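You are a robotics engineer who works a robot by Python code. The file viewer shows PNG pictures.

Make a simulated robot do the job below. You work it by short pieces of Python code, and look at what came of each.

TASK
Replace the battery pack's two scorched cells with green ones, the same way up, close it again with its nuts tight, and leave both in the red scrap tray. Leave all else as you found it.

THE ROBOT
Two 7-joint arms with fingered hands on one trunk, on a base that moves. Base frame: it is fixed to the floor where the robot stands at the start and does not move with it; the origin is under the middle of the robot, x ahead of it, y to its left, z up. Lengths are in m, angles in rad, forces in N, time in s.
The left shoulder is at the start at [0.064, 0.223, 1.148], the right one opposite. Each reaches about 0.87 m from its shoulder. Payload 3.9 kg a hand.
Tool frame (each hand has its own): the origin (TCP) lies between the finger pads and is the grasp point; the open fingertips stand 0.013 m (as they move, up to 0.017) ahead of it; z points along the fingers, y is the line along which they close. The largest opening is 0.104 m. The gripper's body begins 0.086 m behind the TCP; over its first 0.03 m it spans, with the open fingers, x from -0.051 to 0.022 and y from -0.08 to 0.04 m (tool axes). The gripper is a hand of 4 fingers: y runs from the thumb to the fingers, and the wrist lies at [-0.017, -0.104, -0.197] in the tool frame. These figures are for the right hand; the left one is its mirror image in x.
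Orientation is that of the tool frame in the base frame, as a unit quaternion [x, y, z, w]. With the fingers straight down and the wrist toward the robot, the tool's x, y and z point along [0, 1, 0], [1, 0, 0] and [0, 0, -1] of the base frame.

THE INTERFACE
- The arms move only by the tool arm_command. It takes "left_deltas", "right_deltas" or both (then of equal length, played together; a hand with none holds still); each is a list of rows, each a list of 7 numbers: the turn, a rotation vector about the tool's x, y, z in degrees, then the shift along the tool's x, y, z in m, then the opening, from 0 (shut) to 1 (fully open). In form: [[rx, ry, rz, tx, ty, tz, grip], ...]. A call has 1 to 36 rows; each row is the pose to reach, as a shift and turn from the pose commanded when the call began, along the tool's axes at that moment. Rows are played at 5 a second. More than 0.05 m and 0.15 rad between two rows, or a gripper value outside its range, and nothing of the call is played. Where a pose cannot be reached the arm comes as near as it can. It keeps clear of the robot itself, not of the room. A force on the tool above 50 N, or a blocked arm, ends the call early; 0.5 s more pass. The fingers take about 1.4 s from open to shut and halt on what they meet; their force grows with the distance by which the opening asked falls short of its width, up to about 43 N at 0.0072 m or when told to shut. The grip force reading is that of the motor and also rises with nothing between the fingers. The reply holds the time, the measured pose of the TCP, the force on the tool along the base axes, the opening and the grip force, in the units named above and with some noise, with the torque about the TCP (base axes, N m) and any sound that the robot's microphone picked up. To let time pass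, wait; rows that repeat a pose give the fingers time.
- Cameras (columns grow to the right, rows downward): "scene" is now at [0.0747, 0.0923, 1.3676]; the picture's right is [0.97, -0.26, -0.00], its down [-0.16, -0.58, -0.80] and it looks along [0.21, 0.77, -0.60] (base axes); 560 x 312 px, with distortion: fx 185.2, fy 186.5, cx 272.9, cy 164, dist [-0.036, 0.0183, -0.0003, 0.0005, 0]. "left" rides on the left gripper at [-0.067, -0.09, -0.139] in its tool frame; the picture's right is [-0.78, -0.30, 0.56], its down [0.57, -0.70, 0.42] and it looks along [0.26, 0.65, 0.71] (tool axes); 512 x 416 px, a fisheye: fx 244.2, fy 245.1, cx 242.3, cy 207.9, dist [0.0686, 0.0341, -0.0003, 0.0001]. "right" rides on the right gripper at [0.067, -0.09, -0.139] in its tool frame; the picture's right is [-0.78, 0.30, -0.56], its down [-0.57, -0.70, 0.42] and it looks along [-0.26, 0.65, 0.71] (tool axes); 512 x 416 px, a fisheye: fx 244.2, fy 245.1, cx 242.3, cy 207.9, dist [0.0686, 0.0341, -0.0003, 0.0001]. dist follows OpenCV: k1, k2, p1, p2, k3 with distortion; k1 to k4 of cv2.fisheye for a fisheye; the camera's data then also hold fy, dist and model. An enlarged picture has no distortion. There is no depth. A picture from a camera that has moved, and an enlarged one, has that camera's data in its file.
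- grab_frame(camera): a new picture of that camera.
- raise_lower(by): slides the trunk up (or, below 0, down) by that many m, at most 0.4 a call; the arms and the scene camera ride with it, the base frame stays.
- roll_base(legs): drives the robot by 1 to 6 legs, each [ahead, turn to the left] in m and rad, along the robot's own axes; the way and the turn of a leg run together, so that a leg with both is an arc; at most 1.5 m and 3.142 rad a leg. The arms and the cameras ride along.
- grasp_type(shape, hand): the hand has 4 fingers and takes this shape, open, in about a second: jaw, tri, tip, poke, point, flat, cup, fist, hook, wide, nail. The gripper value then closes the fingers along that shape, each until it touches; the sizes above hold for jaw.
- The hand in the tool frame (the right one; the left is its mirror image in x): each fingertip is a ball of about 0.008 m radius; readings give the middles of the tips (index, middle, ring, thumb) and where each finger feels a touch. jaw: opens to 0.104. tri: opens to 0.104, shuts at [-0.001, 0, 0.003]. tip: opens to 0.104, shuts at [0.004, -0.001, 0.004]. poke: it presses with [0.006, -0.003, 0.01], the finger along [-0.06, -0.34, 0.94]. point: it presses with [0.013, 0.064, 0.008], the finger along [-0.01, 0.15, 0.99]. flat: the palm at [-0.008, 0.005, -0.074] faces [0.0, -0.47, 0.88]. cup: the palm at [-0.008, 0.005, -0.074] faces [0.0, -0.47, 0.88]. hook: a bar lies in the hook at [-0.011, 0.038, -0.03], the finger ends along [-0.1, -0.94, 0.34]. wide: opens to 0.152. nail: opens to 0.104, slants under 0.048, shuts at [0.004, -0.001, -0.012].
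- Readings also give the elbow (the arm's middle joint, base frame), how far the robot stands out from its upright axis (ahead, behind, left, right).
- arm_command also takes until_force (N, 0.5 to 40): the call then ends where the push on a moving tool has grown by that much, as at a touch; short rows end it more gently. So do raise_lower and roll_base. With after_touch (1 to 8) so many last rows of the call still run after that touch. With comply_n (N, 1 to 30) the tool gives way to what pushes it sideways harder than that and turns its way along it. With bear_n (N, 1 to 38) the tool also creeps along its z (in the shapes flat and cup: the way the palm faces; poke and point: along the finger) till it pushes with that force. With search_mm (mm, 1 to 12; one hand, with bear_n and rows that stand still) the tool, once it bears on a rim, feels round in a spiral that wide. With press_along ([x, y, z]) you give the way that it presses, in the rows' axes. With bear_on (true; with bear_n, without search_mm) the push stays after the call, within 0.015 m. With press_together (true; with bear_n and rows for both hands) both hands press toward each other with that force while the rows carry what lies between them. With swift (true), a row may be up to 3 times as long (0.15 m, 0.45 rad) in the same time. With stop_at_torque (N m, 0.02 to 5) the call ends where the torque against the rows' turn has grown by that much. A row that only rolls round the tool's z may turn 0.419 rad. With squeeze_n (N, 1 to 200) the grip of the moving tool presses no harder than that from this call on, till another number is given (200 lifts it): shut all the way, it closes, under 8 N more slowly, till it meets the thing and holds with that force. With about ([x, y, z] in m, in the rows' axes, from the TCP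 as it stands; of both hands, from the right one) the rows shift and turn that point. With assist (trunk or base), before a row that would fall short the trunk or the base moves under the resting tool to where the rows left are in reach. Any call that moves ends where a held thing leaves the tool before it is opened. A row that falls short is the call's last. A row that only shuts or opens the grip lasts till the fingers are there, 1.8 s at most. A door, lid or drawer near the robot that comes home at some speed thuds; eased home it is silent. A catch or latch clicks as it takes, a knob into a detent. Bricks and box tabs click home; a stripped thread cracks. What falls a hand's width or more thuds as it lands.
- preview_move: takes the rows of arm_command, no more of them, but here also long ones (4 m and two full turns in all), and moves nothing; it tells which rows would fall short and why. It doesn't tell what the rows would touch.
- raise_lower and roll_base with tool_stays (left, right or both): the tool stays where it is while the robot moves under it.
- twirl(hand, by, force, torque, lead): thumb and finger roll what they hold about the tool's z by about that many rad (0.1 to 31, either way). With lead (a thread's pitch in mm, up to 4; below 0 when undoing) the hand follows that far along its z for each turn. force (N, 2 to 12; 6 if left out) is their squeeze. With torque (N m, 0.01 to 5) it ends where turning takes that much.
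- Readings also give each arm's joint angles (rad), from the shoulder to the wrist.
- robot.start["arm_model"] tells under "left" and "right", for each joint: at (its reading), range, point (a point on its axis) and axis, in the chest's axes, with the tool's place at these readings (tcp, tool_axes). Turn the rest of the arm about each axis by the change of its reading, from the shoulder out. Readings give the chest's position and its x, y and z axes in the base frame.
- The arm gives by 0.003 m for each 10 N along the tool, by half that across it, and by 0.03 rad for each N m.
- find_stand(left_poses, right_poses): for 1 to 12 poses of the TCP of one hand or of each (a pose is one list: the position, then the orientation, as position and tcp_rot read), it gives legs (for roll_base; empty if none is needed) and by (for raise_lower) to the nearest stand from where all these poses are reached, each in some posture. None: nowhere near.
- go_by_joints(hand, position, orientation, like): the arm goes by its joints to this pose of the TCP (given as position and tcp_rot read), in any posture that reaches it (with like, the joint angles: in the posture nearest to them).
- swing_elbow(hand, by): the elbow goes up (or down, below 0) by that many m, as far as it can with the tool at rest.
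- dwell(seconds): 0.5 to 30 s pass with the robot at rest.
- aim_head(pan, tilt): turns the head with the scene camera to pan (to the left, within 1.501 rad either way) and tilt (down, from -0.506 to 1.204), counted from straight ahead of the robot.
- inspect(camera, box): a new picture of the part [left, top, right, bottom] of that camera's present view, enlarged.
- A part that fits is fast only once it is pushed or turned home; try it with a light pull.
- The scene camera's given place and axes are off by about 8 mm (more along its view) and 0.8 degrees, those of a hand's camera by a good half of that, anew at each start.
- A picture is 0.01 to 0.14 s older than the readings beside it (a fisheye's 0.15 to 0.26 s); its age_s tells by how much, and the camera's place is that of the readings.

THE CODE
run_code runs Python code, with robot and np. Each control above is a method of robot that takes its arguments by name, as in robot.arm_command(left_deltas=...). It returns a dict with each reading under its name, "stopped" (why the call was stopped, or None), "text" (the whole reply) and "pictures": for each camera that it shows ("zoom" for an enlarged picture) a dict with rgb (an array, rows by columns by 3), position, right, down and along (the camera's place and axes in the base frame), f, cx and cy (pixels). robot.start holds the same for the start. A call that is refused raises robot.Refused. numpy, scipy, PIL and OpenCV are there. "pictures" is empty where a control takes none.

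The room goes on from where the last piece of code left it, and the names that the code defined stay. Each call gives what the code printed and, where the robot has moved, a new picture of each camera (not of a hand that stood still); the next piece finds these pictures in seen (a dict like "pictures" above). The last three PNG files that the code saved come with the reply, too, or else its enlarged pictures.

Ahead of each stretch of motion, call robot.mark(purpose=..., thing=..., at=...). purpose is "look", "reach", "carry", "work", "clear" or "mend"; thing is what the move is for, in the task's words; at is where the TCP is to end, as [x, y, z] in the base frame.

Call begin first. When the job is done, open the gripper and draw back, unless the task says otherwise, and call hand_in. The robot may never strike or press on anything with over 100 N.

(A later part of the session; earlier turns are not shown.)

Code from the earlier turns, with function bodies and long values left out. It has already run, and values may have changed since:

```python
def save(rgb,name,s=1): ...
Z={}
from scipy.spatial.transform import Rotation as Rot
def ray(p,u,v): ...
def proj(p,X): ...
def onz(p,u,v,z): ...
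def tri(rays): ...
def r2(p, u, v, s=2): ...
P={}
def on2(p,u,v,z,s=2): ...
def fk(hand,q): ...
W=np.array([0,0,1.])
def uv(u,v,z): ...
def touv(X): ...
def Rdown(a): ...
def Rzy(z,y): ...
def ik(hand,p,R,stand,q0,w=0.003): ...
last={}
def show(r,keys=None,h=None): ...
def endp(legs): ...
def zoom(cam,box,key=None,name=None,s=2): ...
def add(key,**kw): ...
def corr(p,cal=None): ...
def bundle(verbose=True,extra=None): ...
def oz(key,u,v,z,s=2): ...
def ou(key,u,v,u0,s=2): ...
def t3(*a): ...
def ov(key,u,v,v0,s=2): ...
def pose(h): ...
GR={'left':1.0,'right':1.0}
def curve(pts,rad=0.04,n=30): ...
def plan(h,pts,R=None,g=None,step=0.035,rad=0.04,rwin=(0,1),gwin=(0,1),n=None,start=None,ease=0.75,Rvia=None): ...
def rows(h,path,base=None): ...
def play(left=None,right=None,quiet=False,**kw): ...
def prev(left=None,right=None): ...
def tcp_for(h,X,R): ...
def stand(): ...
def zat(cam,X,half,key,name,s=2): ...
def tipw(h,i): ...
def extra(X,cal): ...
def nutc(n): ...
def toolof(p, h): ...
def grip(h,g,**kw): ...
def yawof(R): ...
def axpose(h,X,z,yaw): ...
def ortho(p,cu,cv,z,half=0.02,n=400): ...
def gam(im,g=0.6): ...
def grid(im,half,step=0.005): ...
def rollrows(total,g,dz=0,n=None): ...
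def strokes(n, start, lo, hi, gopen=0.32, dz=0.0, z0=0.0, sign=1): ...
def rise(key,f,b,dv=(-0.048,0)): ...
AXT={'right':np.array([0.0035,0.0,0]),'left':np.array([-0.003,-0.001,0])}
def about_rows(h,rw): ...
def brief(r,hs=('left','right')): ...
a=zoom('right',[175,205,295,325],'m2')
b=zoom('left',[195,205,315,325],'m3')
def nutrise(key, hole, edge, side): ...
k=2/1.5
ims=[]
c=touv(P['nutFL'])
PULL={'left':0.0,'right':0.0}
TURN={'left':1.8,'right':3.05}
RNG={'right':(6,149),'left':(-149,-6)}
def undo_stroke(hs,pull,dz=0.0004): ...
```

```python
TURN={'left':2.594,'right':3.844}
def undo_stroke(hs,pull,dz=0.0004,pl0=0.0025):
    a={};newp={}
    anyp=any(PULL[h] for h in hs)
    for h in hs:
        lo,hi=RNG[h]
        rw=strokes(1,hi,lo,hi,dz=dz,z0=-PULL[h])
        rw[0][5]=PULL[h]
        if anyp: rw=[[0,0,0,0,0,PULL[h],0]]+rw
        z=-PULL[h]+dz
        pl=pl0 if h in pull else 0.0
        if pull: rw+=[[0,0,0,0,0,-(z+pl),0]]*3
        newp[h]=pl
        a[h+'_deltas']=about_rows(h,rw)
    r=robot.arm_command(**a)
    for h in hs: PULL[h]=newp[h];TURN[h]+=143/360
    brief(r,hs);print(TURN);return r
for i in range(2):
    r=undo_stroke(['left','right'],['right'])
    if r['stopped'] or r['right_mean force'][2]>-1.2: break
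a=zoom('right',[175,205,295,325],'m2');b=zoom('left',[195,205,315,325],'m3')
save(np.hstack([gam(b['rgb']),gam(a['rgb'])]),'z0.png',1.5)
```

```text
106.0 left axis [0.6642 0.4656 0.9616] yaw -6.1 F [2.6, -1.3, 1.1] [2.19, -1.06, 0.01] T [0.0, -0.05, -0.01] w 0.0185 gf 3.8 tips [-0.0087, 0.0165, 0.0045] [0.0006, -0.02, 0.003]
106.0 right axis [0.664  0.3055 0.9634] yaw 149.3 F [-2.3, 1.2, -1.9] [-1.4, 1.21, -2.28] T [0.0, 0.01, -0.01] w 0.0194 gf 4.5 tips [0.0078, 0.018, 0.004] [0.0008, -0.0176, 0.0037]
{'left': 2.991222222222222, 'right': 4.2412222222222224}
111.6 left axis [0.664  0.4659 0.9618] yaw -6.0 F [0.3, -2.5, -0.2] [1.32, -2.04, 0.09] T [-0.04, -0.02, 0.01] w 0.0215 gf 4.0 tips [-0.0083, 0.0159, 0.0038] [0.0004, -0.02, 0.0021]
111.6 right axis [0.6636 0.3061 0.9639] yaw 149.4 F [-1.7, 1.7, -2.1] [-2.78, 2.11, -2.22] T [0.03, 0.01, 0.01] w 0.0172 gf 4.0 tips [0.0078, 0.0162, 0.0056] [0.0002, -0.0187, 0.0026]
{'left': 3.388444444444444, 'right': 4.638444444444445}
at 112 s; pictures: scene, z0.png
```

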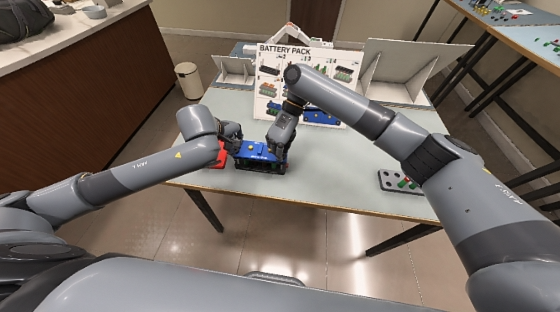

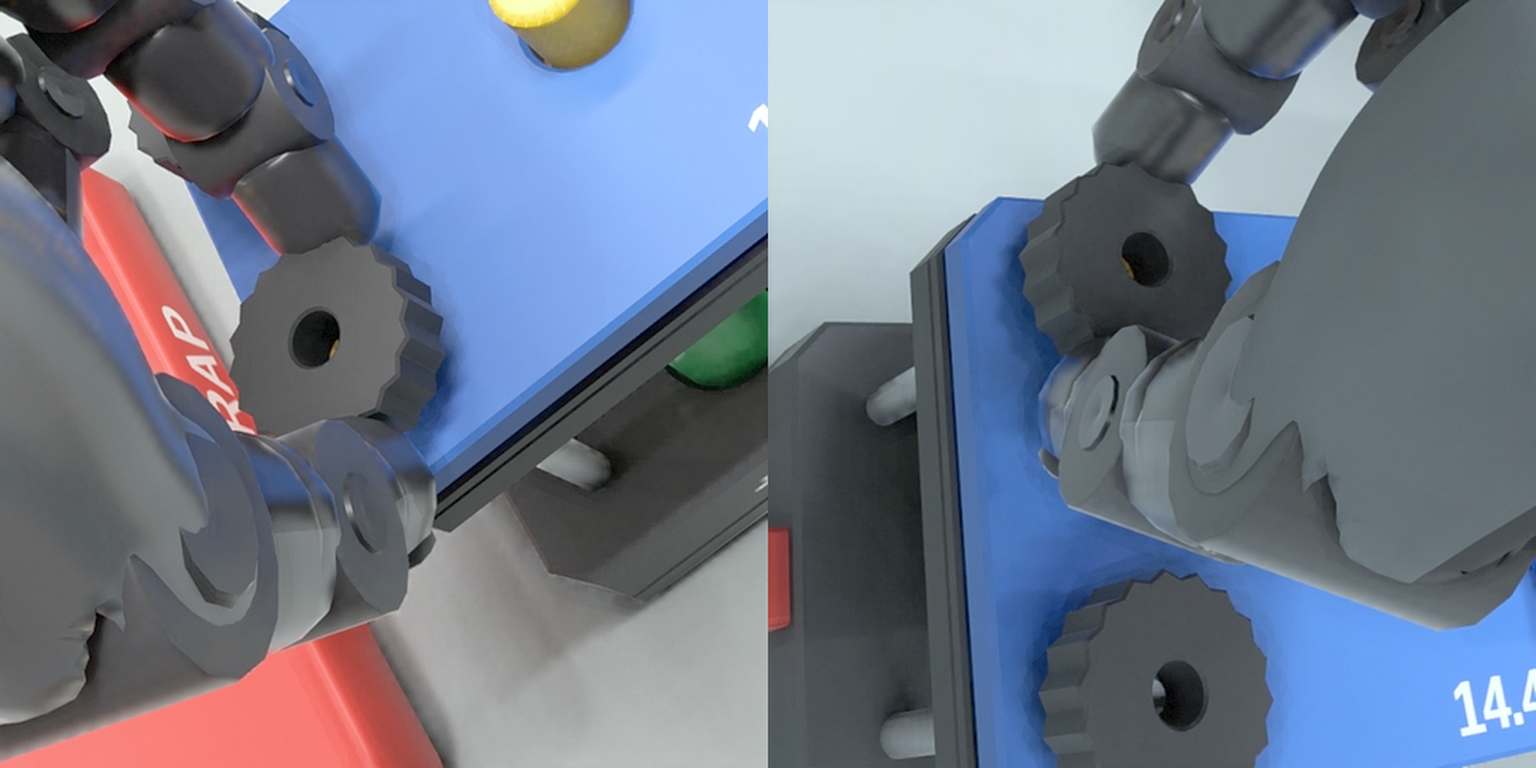

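```python
zoom('scene',[215,125,309,182],'t4','z1.png')
print([np.round(proj(corr(Z['t4']),P[n])*2+.5) for n in('postL','postR')])
c=touv(P['nutFR']);ims=[grid(gam(ortho(Z['m2'],c[0]-0.004,c[1]-0.004,0.9425,half=0.025,n=500)),0.025)]
c=touv(P['nutFL']);ims.append(grid(gam(ortho(Z['m3'],c[0]-0.004,c[1]+0.004,0.9425,half=0.025,n=500)),0.025))
save(np.hstack(ims),'z0.png')
```

```text
[array([434., 242.]), array([648., 269.])]
at 112 s; pictures: z1.png, z0.png
```

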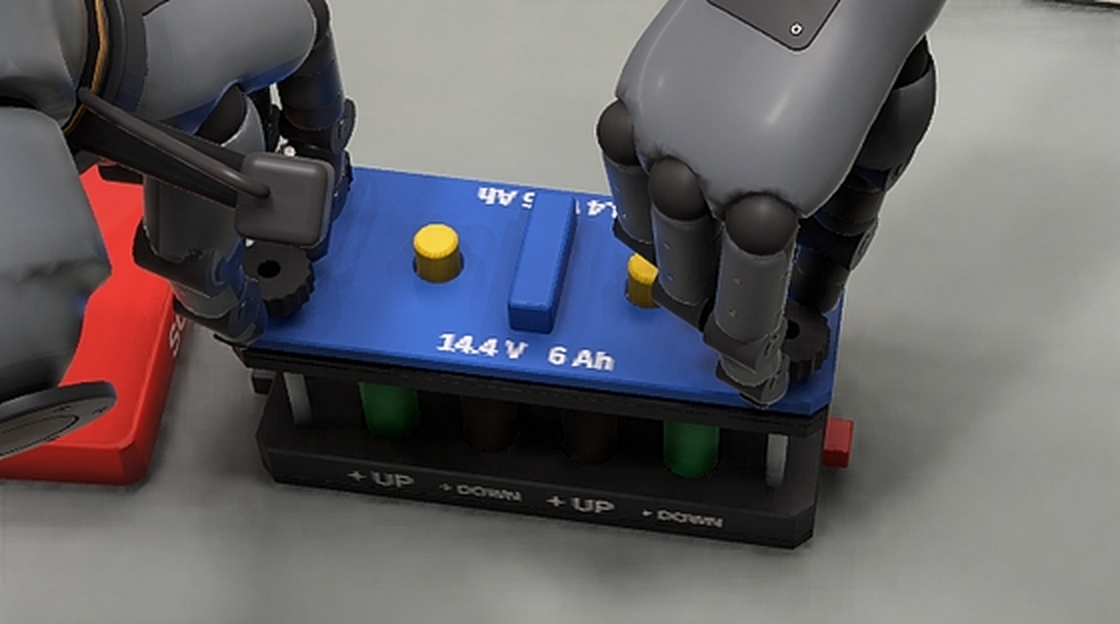

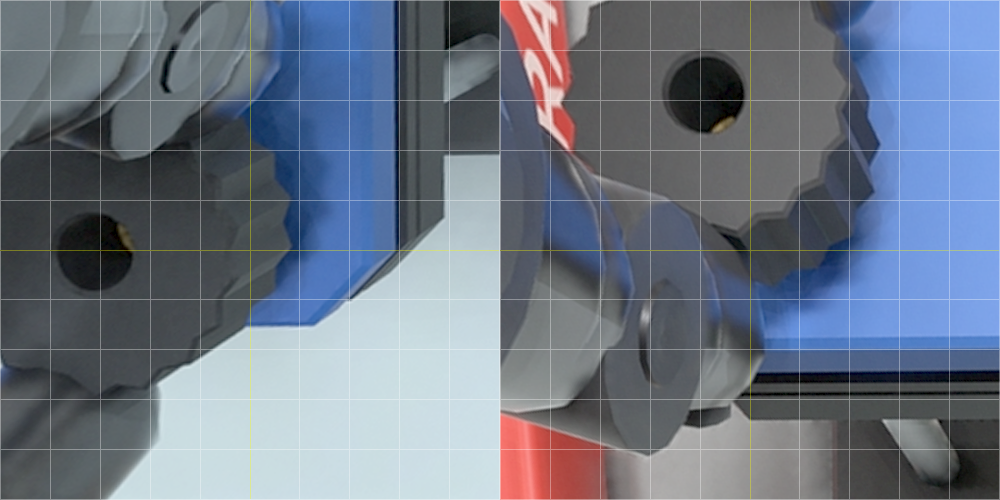

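```python
for i in range(4):
    r=undo_stroke(['left','right'],['right'],dz=0.00035)
    if r['stopped'] or r['right_mean force'][2]>-1.2: break
a=zoom('right',[175,205,295,325],'m2');b=zoom('left',[195,205,315,325],'m3')
c=touv(P['nutFR']);ims=[grid(gam(ortho(Z['m2'],c[0]-0.004,c[1]-0.004,0.9425,half=0.025,n=500)),0.025)]
c=touv(P['nutFL']);ims.append(grid(gam(ortho(Z['m3'],c[0]+0.001,c[1]+0.004,0.9425,half=0.025,n=500)),0.025))
save(np.hstack(ims),'z0.png')
```

```text
117.8 left axis [0.6622 0.4643 0.9633] yaw -6.4 F [0.0, -2.3, 0.8] [1.08, -2.24, 0.5] T [-0.02, 0.02, -0.05] w 0.0194 gf 4.0 tips [-0.0083, 0.0159, 0.0038] [0.0004, -0.0191, 0.0034]
117.8 right axis [0.6649 0.3039 0.9636] yaw 149.0 F [-1.1, -0.5, -1.6] [0.05, 0.48, -2.61] T [-0.01, -0.02, -0.03] w 0.0212 gf 4.0 tips [0.0073, 0.0172, 0.0045] [-0.0001, -0.0177, 0.0032]
{'left': 3.7856666666666663, 'right': 5.035666666666667}
124.0 left axis [0.6628 0.4642 0.9621] yaw -6.0 F [1.0, -2.8, -0.5] [0.87, -2.43, 0.05] T [-0.02, -0.02, -0.03] w 0.0201 gf 3.7 tips [-0.0083, 0.0159, 0.0038] [0.0004, -0.0191, 0.0034]
124.0 right axis [0.6636 0.3047 0.9668] yaw 149.4 F [0.3, -0.6, -0.2] [0.03, 0.1, -0.36] T [0.0, 0.01, 0.01] w 0.0204 gf 3.0 tips [0.0082, 0.016, 0.0038] [0.0007, -0.0203, 0.002]
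{'left': 4.182888888888889, 'right': 5.432888888888889}
at 124 s; pictures: scene, right, z0.png
```

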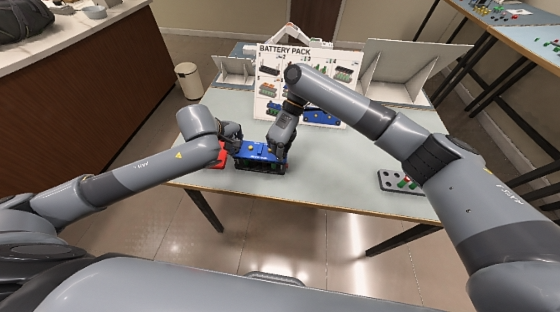

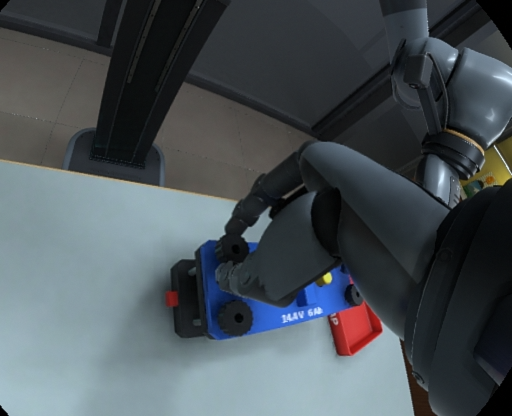

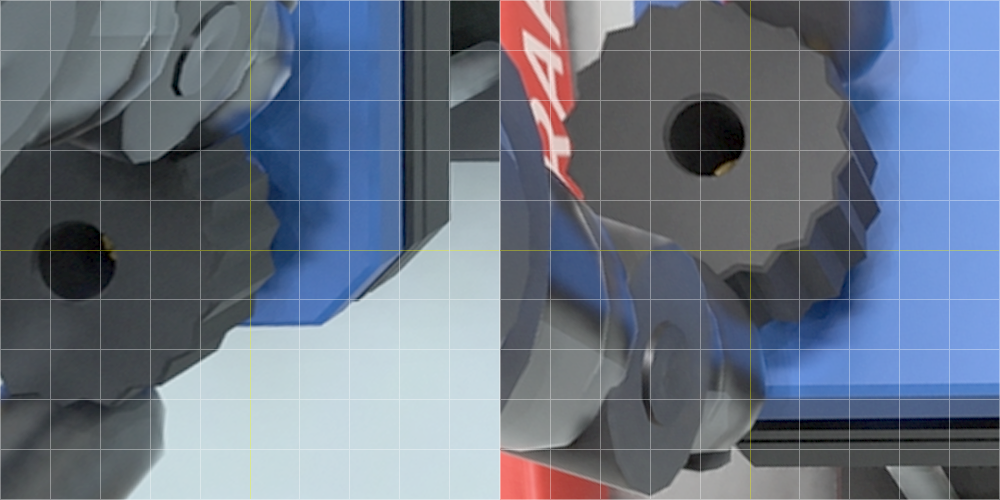

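```python
a=zoom('right',[190,205,275,290],'hR1','z0.png')
GR['right']=0.0;GR['left']=0.0
PARK={'FR':uv(0.80,0.22,0),'BR':uv(0.80,0.28,0),'FL':uv(0.80,0.46,0),'BL':uv(0.80,0.40,0)}
p0,R0=pose('right')
pt,Rt=axpose('right',PARK['FR'],0.886,90)
pa=plan('right',[p0+W*0.035,pt+W*0.10,pt],Rt,0.0,rwin=(0.12,0.75),step=0.03,rad=0.035)
print(len(pa))
rl=about_rows('left',strokes(1,-6,-149,-6,dz=0.00035))
rr=rows('right',pa);n=max(len(rl),len(rr));rl+=[rl[-1]]*(n-len(rl));rr+=[rr[-1]]*(n-len(rr))
print(robot.preview_move(right_deltas=rr)['text'])
```

```text
17
every row is in reach
right fingertips at the last pose, as now bent (base frame): [[0.743, 0.37, 0.881], [0.765, 0.354, 0.937], [0.785, 0.355, 0.945], [0.757, 0.336, 0.883]]
at 124 s; pictures: scene, z0.png
```

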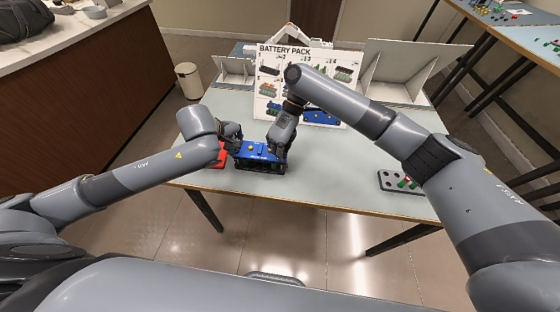

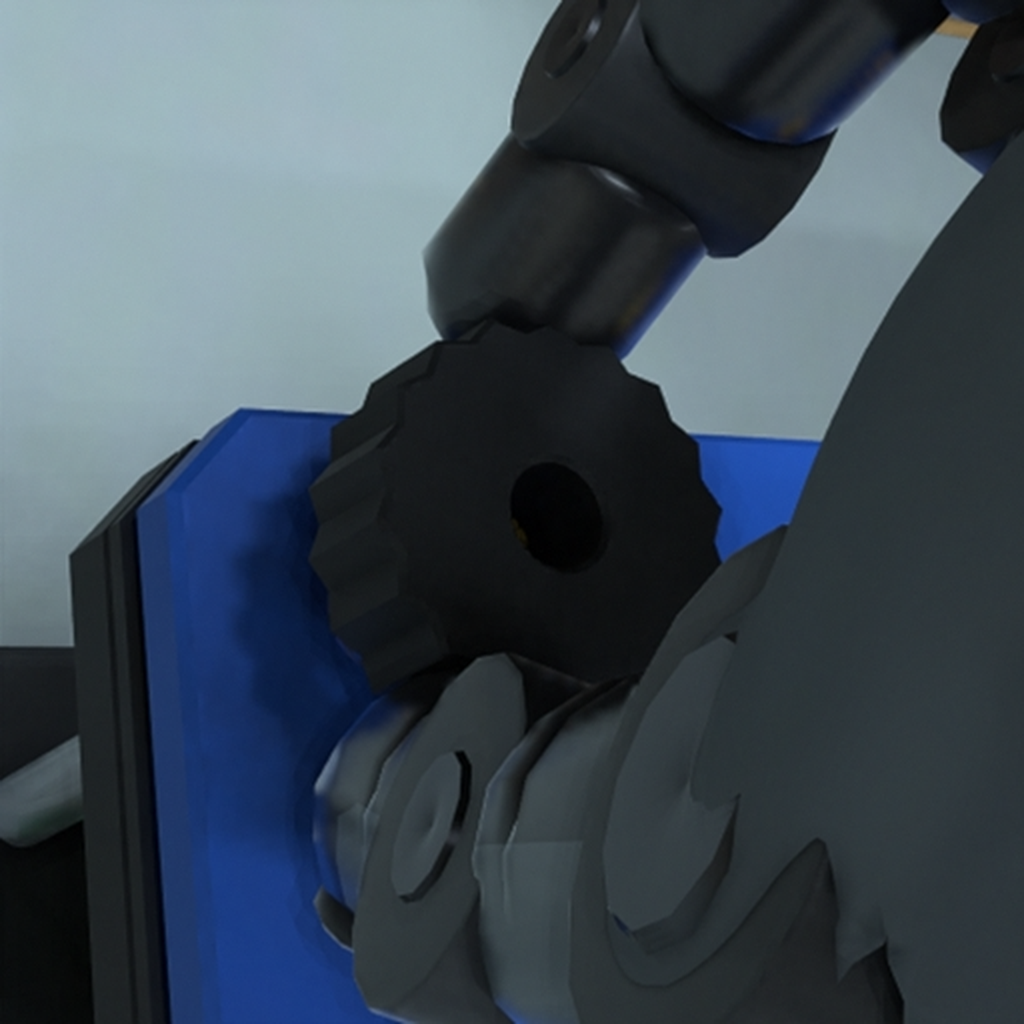

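```python
robot.mark(purpose='carry',thing='front right nut',at=list(pt-W*0.01))
r=play(right=pa,quiet=True);brief(r,['right'])
r=robot.arm_command(right_deltas=[[0,0,0,0,0,0.004*i,0] for i in range(1,5)],until_force=2.0);brief(r,['right']);print(r.get('right_touch'))
a=zoom('right',[190,205,275,290],'hR2','z0.png')
zat('scene',PARK['FR']+W*0.87,22,'t4','z1.png');
```

```text
right uvz [0.8033 0.2209 0.8828] err mm [-0.2433 -0.1207 -3.2   ] rot err deg [ 0.1142 -0.0098  0.0151] stopped None
127.9 right axis [0.7998 0.2209 0.8828] yaw 90.0 F [0.0, -0.1, -0.5]  T [-0.02, -0.04, 0.03] w 0.0204 gf 3.3 tips [0.0082, 0.016, 0.0038] [0.0007, -0.0203, 0.002]
129.3 right axis [0.7993 0.2209 0.873 ] yaw 89.9 F [0.4, -0.6, 1.6]  T [0.01, -0.03, -0.03] w 0.0204 gf 3.1 tips [0.0082, 0.016, 0.0038] [0.0007, -0.0203, 0.002]
STOPPED stopped in row 4 (right hand): the force on the tool changed by as much as was asked; the commanded pose now lies on the row's line, as far along as the tool got
[[0.0066, 0.0116, 0.005], None, None, [0.0022, -0.0132, 0.0022]]
at 129 s; pictures: scene, right, z0.png, z1.png
```

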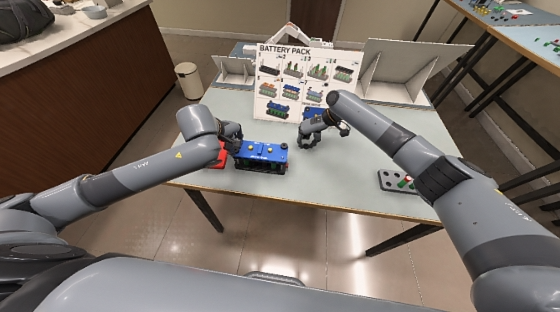

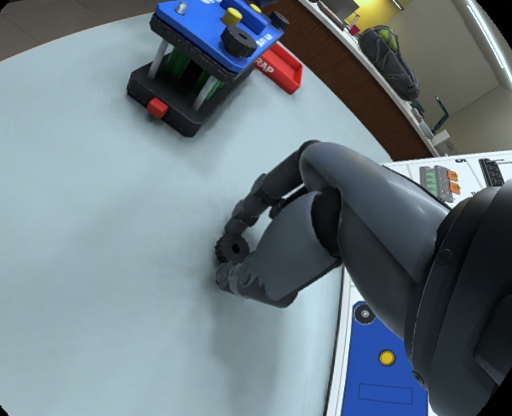

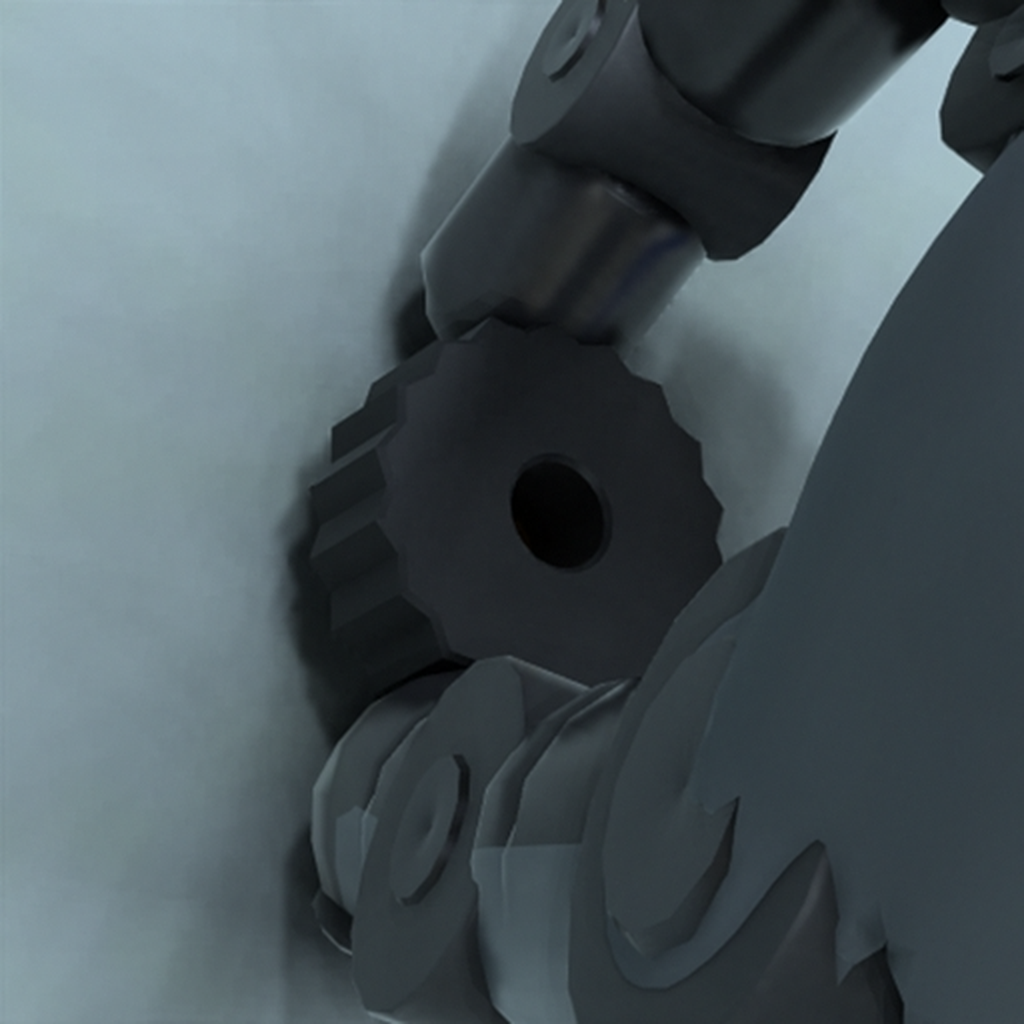

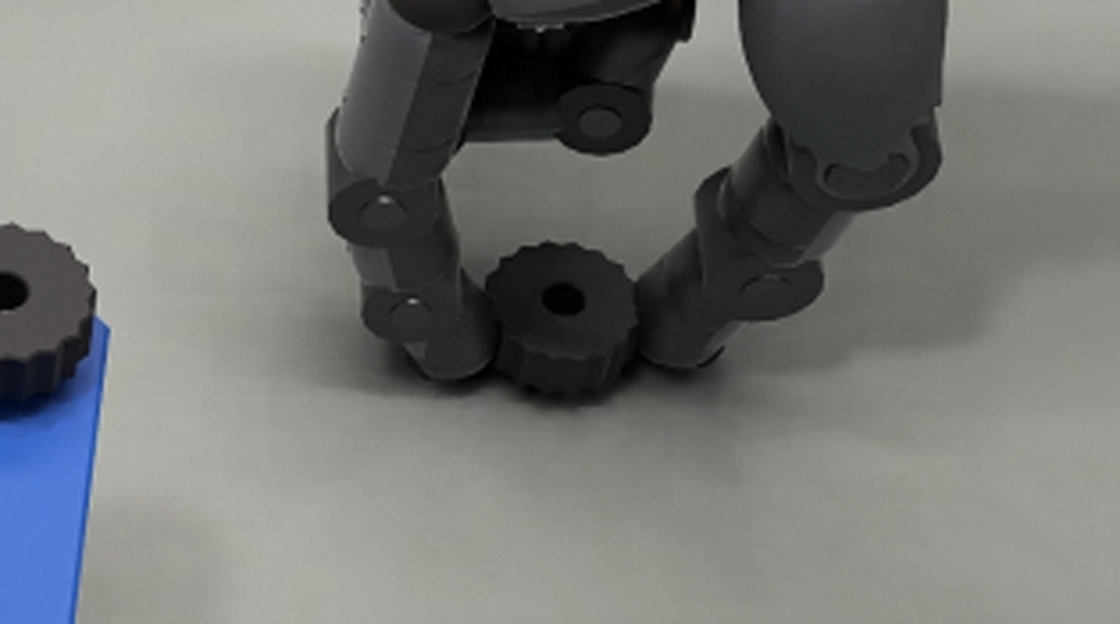

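```python
NUTZ=0.874
robot.mark(purpose='reach',thing='back right nut',at=list(axpose('right',P['nutBR'],0.958,6)[0]))
p0,R0=pose('right');p0[2]-=0.0003
PARK['FR']=p0+R0@AXT['right']
P['nutBR']=uv(0.7117,0.3056,0.9565)
pt,Rt=axpose('right',P['nutBR'],0.975,6)
pa=[(p0+W*0.0005,R0,0.34)]
r=robot.arm_command(right_deltas=[[0,0,0,0,0,-0.0005,0.34]]);brief(r,['right']);GR['right']=0.34
pa=plan('right',[p0+W*0.125,pt+W*0.03,pt],Rt,0.32,rwin=(0.15,0.9),rad=0.05)
r=play(right=pa,quiet=True);brief(r,['right'])
a=zoom('right',[150,180,290,320],'t1','z0.png')
zat('scene',PARK['FR'],22,'t4','z1.png');
print(np.round(proj(corr(Z['t1']),P['nutBR'])*2+.5))
```

```text
130.8 right axis [0.7995 0.2208 0.873 ] yaw 89.9 F [0.1, 0.1, 1.2]  T [0.0, -0.01, 0.01] w 0.0375 gf 0.0 tips [0.0093, 0.0246, 0.0044] [-0.0006, -0.0263, 0.0028]
right uvz [0.7134 0.3022 0.9754] err mm [ 0.3809 -0.073   0.4   ] rot err deg [-0.2458 -0.0728  0.0843] stopped None
135.3 right axis [0.7131 0.3056 0.9754] yaw 6.1 F [0.0, -0.9, 0.0]  T [-0.01, -0.02, -0.01] w 0.0331 gf 0.1 tips [0.0089, 0.0237, 0.0044] [-0.0002, -0.025, 0.0029]
[552. 522.]
at 135 s; pictures: scene, right, z0.png, z1.png
```

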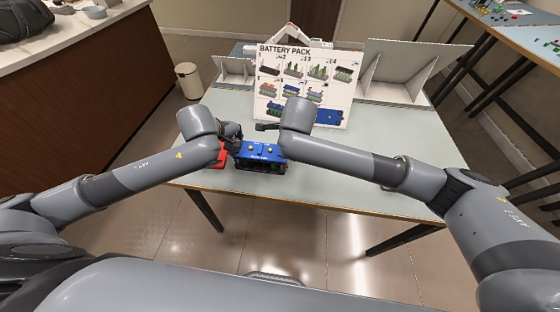

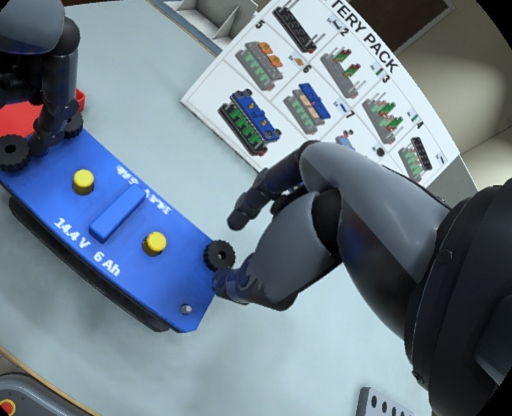

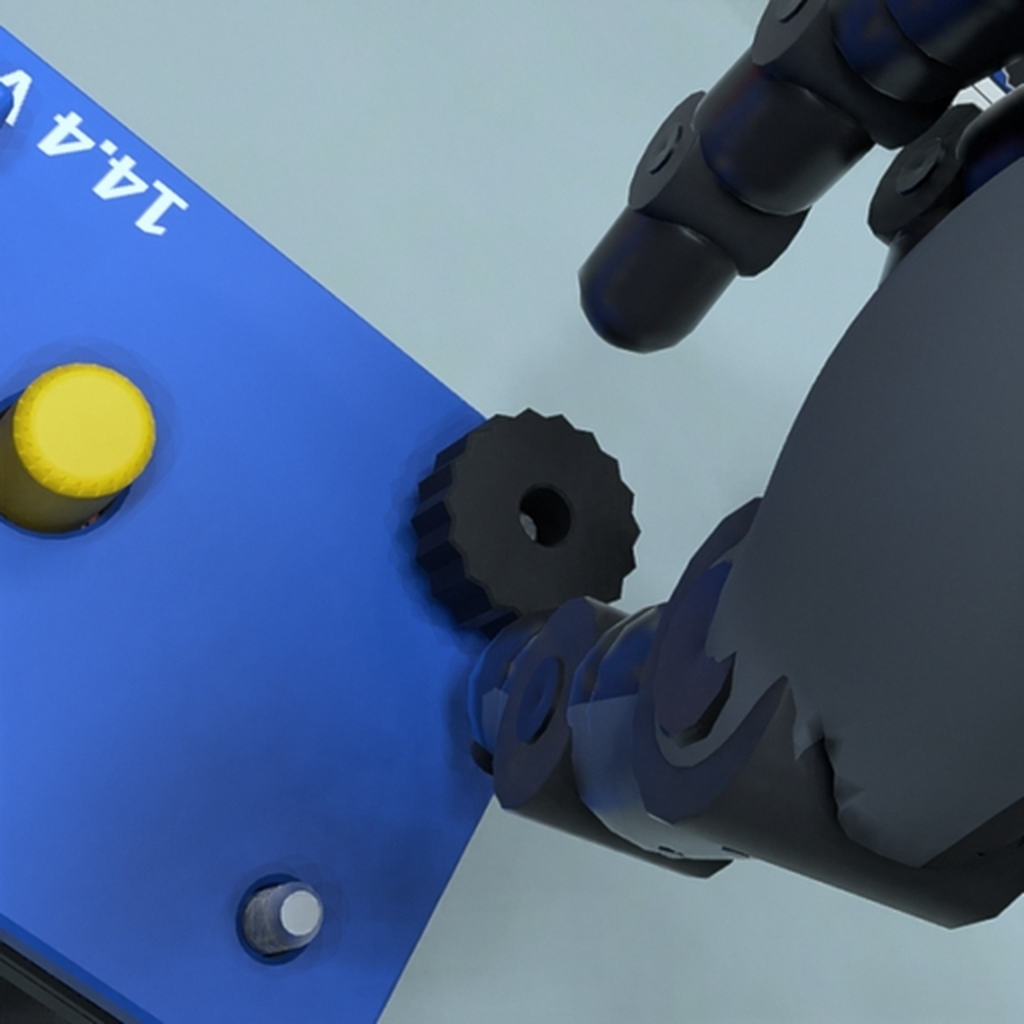

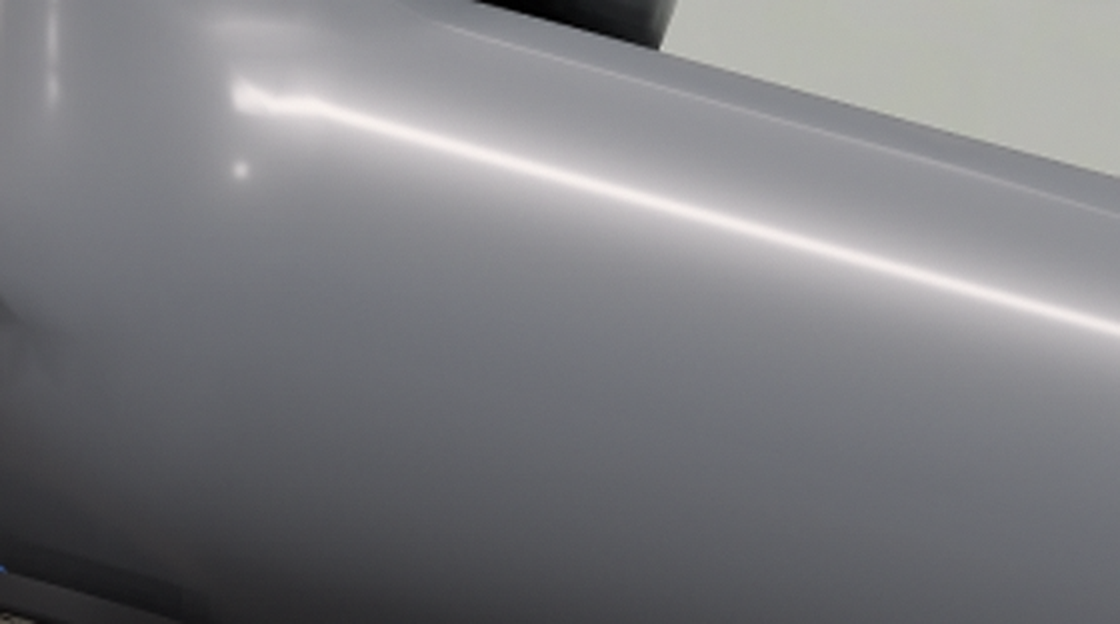

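```python
X=oz('t1',545,515,0.9565);print(X,'stud',oz('t1',301,914,0.951))
pt,Rt=axpose('right',uv(X[0]-0.0005,X[1],0),0.9577,6)
robot.mark(purpose='work',thing='back right nut',at=list(pt))
r=play(right=plan('right',[pt],Rt,0.32,n=3),quiet=True);brief(r,['right'])
a=zoom('right',[190,205,275,290],'t1')
rw=[[0,0,0,0,0,0,0]]+[[0,0,-x,0,0,0,0] for x in(8,20,35,55,78,101,123,143)]
r=robot.arm_command(right_deltas=about_rows('right',rw),squeeze_n=6,stop_at_torque=0.4);brief(r);GR['right']=0
b=zoom('right',[190,205,275,290],'t2')
save(np.hstack([gam(a['rgb']),gam(b['rgb'])]),'z0.png',1.4)
TURN['right']=0.35;PULL['right']=0
```

```text
[0.7118 0.3068 0.9565] stud [0.6637 0.3064 0.951 ]
right uvz [0.714  0.3041 0.9578] err mm [1.3292 0.6815 0.1   ] rot err deg [ 0.2456  0.0728 -0.4194] stopped None
136.1 right axis [0.7136 0.3076 0.9578] yaw 5.6 F [0.6, 0.3, -0.2]  T [0.0, -0.02, -0.01] w 0.0331 gf 0.0 tips [0.0089, 0.0237, 0.0044] [-0.0002, -0.025, 0.0029]
139.2 left axis [0.6629 0.4646 0.9623] yaw -6.2 F [0.8, -0.9, 1.1]  T [0.01, 0.02, 0.03] w 0.0185 gf 3.9 tips [-0.0088, 0.0129, 0.0035] [0.0005, -0.0161, 0.0023]
139.2 right axis [0.7128 0.3074 0.9582] yaw 149.0 F [0.1, 0.3, -0.7]  T [0.03, 0.0, -0.07] w 0.0177 gf 6.2 tips [0.0082, 0.0139, 0.0042] [-0.0005, -0.0173, 0.0017]
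at 139 s; pictures: scene, right, z0.png
```

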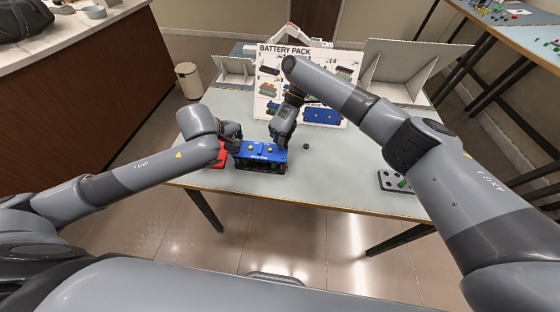

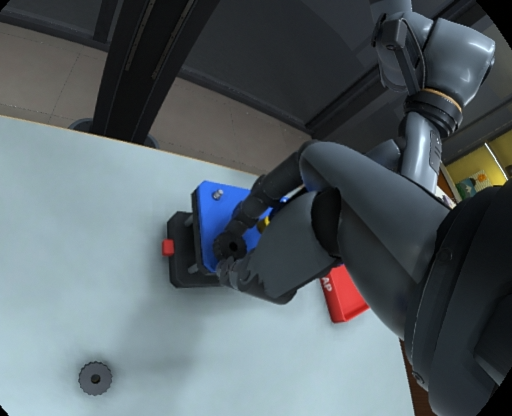

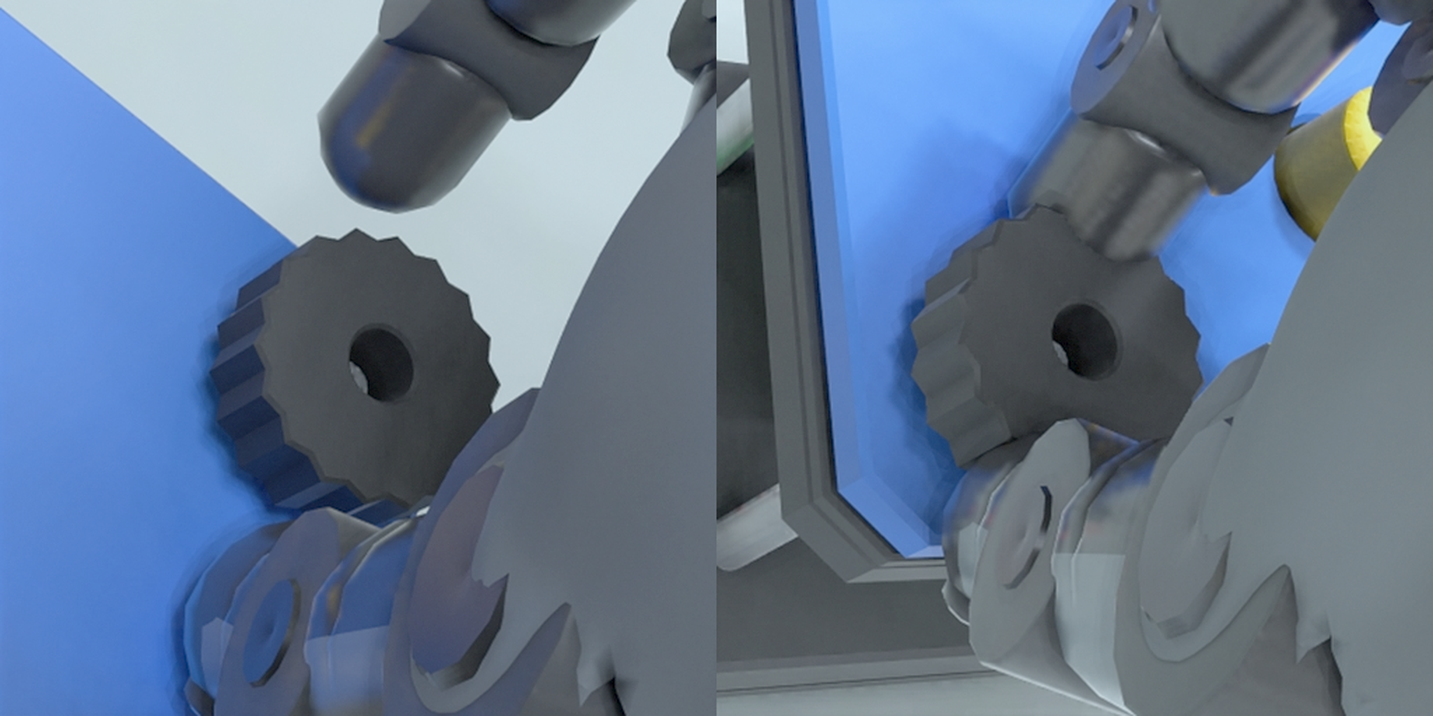

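```python
def undo_stroke(hs,pull,dz=0.00035,pl0=0.0025,n=1):
    a={};newp={}
    anyp=any(PULL[h] for h in hs)
    for h in hs:
        lo,hi=RNG[h]
        rw=strokes(n,hi,lo,hi,dz=dz,z0=-PULL[h])
        rw[0][5]=PULL[h]
        if anyp: rw=[[0,0,0,0,0,PULL[h],0]]+rw
        z=-PULL[h]+dz*n
        pl=pl0 if h in pull else 0.0
        if pull: rw+=[[0,0,0,0,0,-(z+pl),0]]*3
        newp[h]=pl
        a[h+'_deltas']=about_rows(h,rw)
    r=robot.arm_command(**a,squeeze_n=4)
    for h in hs: PULL[h]=newp[h];TURN[h]+=n*(RNG[h][1]-RNG[h][0])/360
    brief(r,hs);print(TURN);return r
robot.mark(purpose='work',thing='front left nut and back right nut',at=last['left_position'])
r=undo_stroke(['left','right'],['left'],n=2)
for i in range(3):
    if r['stopped'] or r['left_mean force'][2]>-1.0: break
    r=undo_stroke(['left','right'],['left'])
b=zoom('left',[195,205,315,325],'m3')
c=touv(P['nutFL']);save(grid(gam(ortho(Z['m3'],c[0]+0.001,c[1]+0.004,0.9425,half=0.025,n=500)),0.025),'z0.png')
```

```text
150.2 left axis [0.663  0.4651 0.9646] yaw -6.3 F [0.2, -1.3, -2.5] [-0.04, -1.9, -2.7] T [-0.02, -0.01, 0.01] w 0.0197 gf 3.8 tips [-0.0088, 0.0129, 0.0035] [0.0005, -0.0206, 0.0032]
150.2 right axis [0.7123 0.3067 0.9587] yaw 149.0 F [2.0, -1.5, -0.2] [1.47, -1.97, -0.21] T [0.03, -0.01, -0.02] w 0.0198 gf 3.5 tips [0.0082, 0.0152, 0.0038] [0.0003, -0.0187, 0.0037]
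{'left': 4.977333333333333, 'right': 1.1444444444444444}
156.5 left axis [0.6627 0.4666 0.9651] yaw -6.2 F [-0.4, 2.4, -0.4] [-1.38, 2.93, -0.99] T [0.01, 0.02, 0.01] w 0.0176 gf 4.5 tips [-0.0083, 0.0122, 0.0036] [0.0016, -0.0236, 0.0033]
156.5 right axis [0.714  0.3077 0.9583] yaw 149.1 F [2.5, 0.1, -0.4] [2.77, -0.17, 0.16] T [-0.02, -0.02, -0.04] w 0.0232 gf 3.8 tips [0.0085, 0.0203, 0.0039] [-0.0013, -0.0161, 0.003]
{'left': 5.374555555555555, 'right': 1.5416666666666665}
at 157 s; pictures: scene, right, z0.png
```

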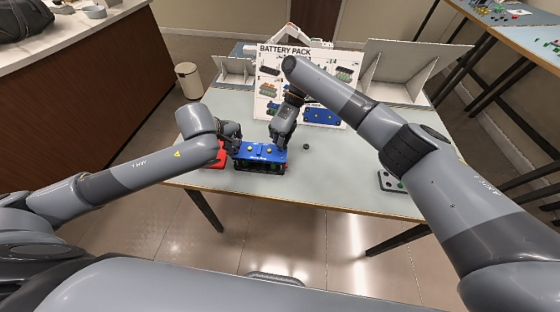

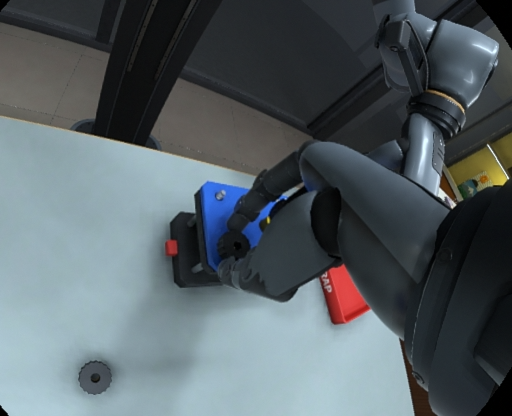

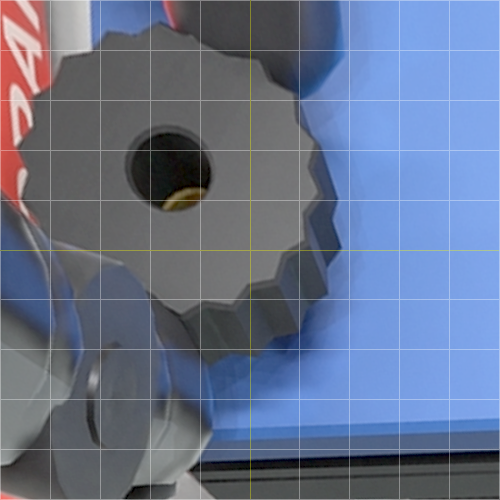

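```python
zoom('left',[200,210,295,305],'t1','z0.png')
zoom('scene',[215,125,309,182],'t4','z1.png')
print([np.round(proj(corr(Z['t4']),P[n])*2+.5) for n in('postL','postR')])
zat('scene',P['nutFL'],18,'t3','z2.png');
print(last.get('left_touch'),last['left_fingertips'])
```

```text
[array([436., 246.]), array([650., 273.])]
[[-0.0079, 0.0071, 0.0037], None, None, [0.0005, -0.0166, 0.0032]] [[-0.0083, 0.0122, 0.0036], [0.0114, -0.0045, -0.053], [0.0298, -0.0063, -0.0609], [0.0016, -0.0236, 0.0033]]
at 157 s; pictures: z0.png, z1.png, z2.png
```

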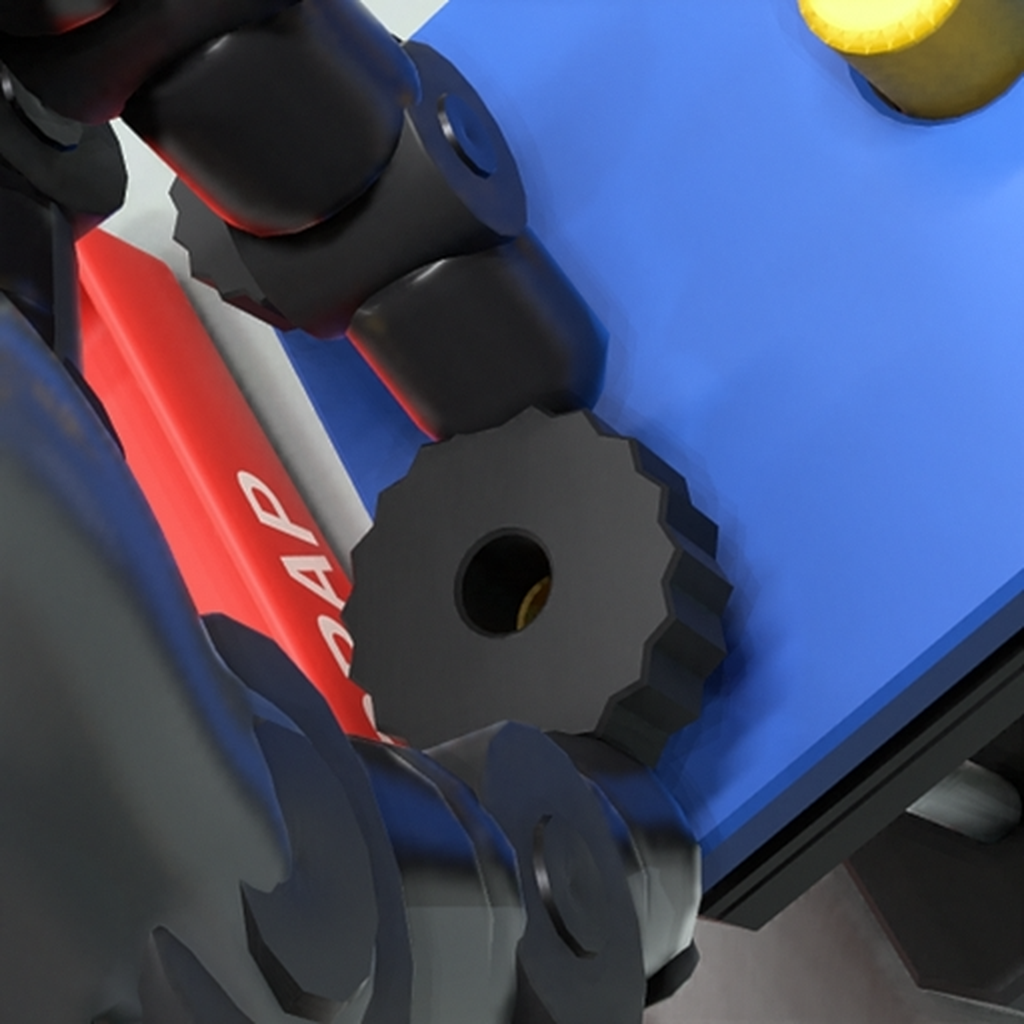

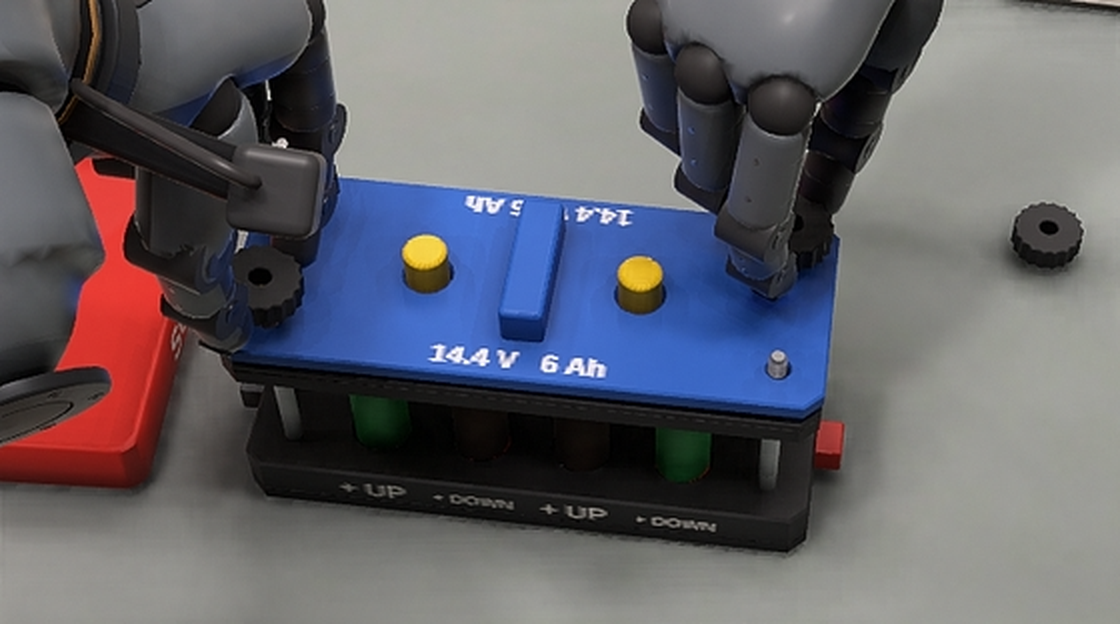

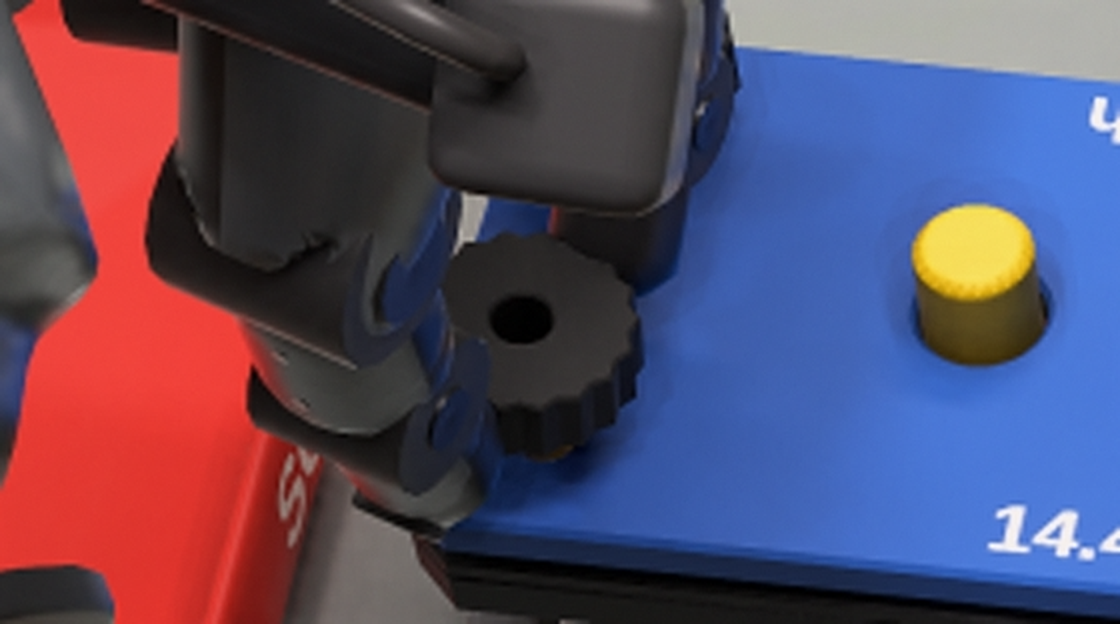

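```python
print(t3(('t1',505,583),('t3',521,319)))
print('postL',oz('t4',425,249,0.9535),'postR',oz('t4',640,271,0.9535),'studFR',oz('t4',778,357,0.951))
robot.mark(purpose='carry',thing='front left nut',at=list(PARK['FL']+W*0.875))
r=robot.arm_command(left_deltas=[[0,0,0,0,-0.001,-0.002,0],[0,0,0,0,-0.0015,-0.005,0],[0,0,0,0,-0.0015,-0.009,0],[0,0,0,0,-0.0015,-0.014,0]],until_force=2.5);brief(r)
zoom('left',[200,210,295,305],'t1','z0.png')
zat('scene',P['nutFL'],18,'t3','z2.png');
```

```text
(array([0.6587, 0.468 , 0.9632]), array([1.1635, 1.1635]))
postL [0.6851 0.4226 0.9535] postR [0.6875 0.3546 0.9535] studFR [0.6629 0.3079 0.951 ]
158.6 left axis [0.6614 0.4656 0.9791] yaw -6.5 F [-0.5, -0.4, -0.2]  T [-0.03, -0.02, -0.01] w 0.0181 gf 3.3 tips [-0.0086, 0.0127, 0.0038] [-0.0002, -0.0228, 0.003]
158.6 right axis [0.7142 0.3072 0.9583] yaw 149.0 F [2.2, -0.1, 0.4]  T [-0.03, 0.01, 0.02] w 0.022 gf 2.5 tips [0.0088, 0.0205, 0.004] [-0.0003, -0.0163, 0.0025]
at 159 s; pictures: scene, left, z0.png, z2.png
```

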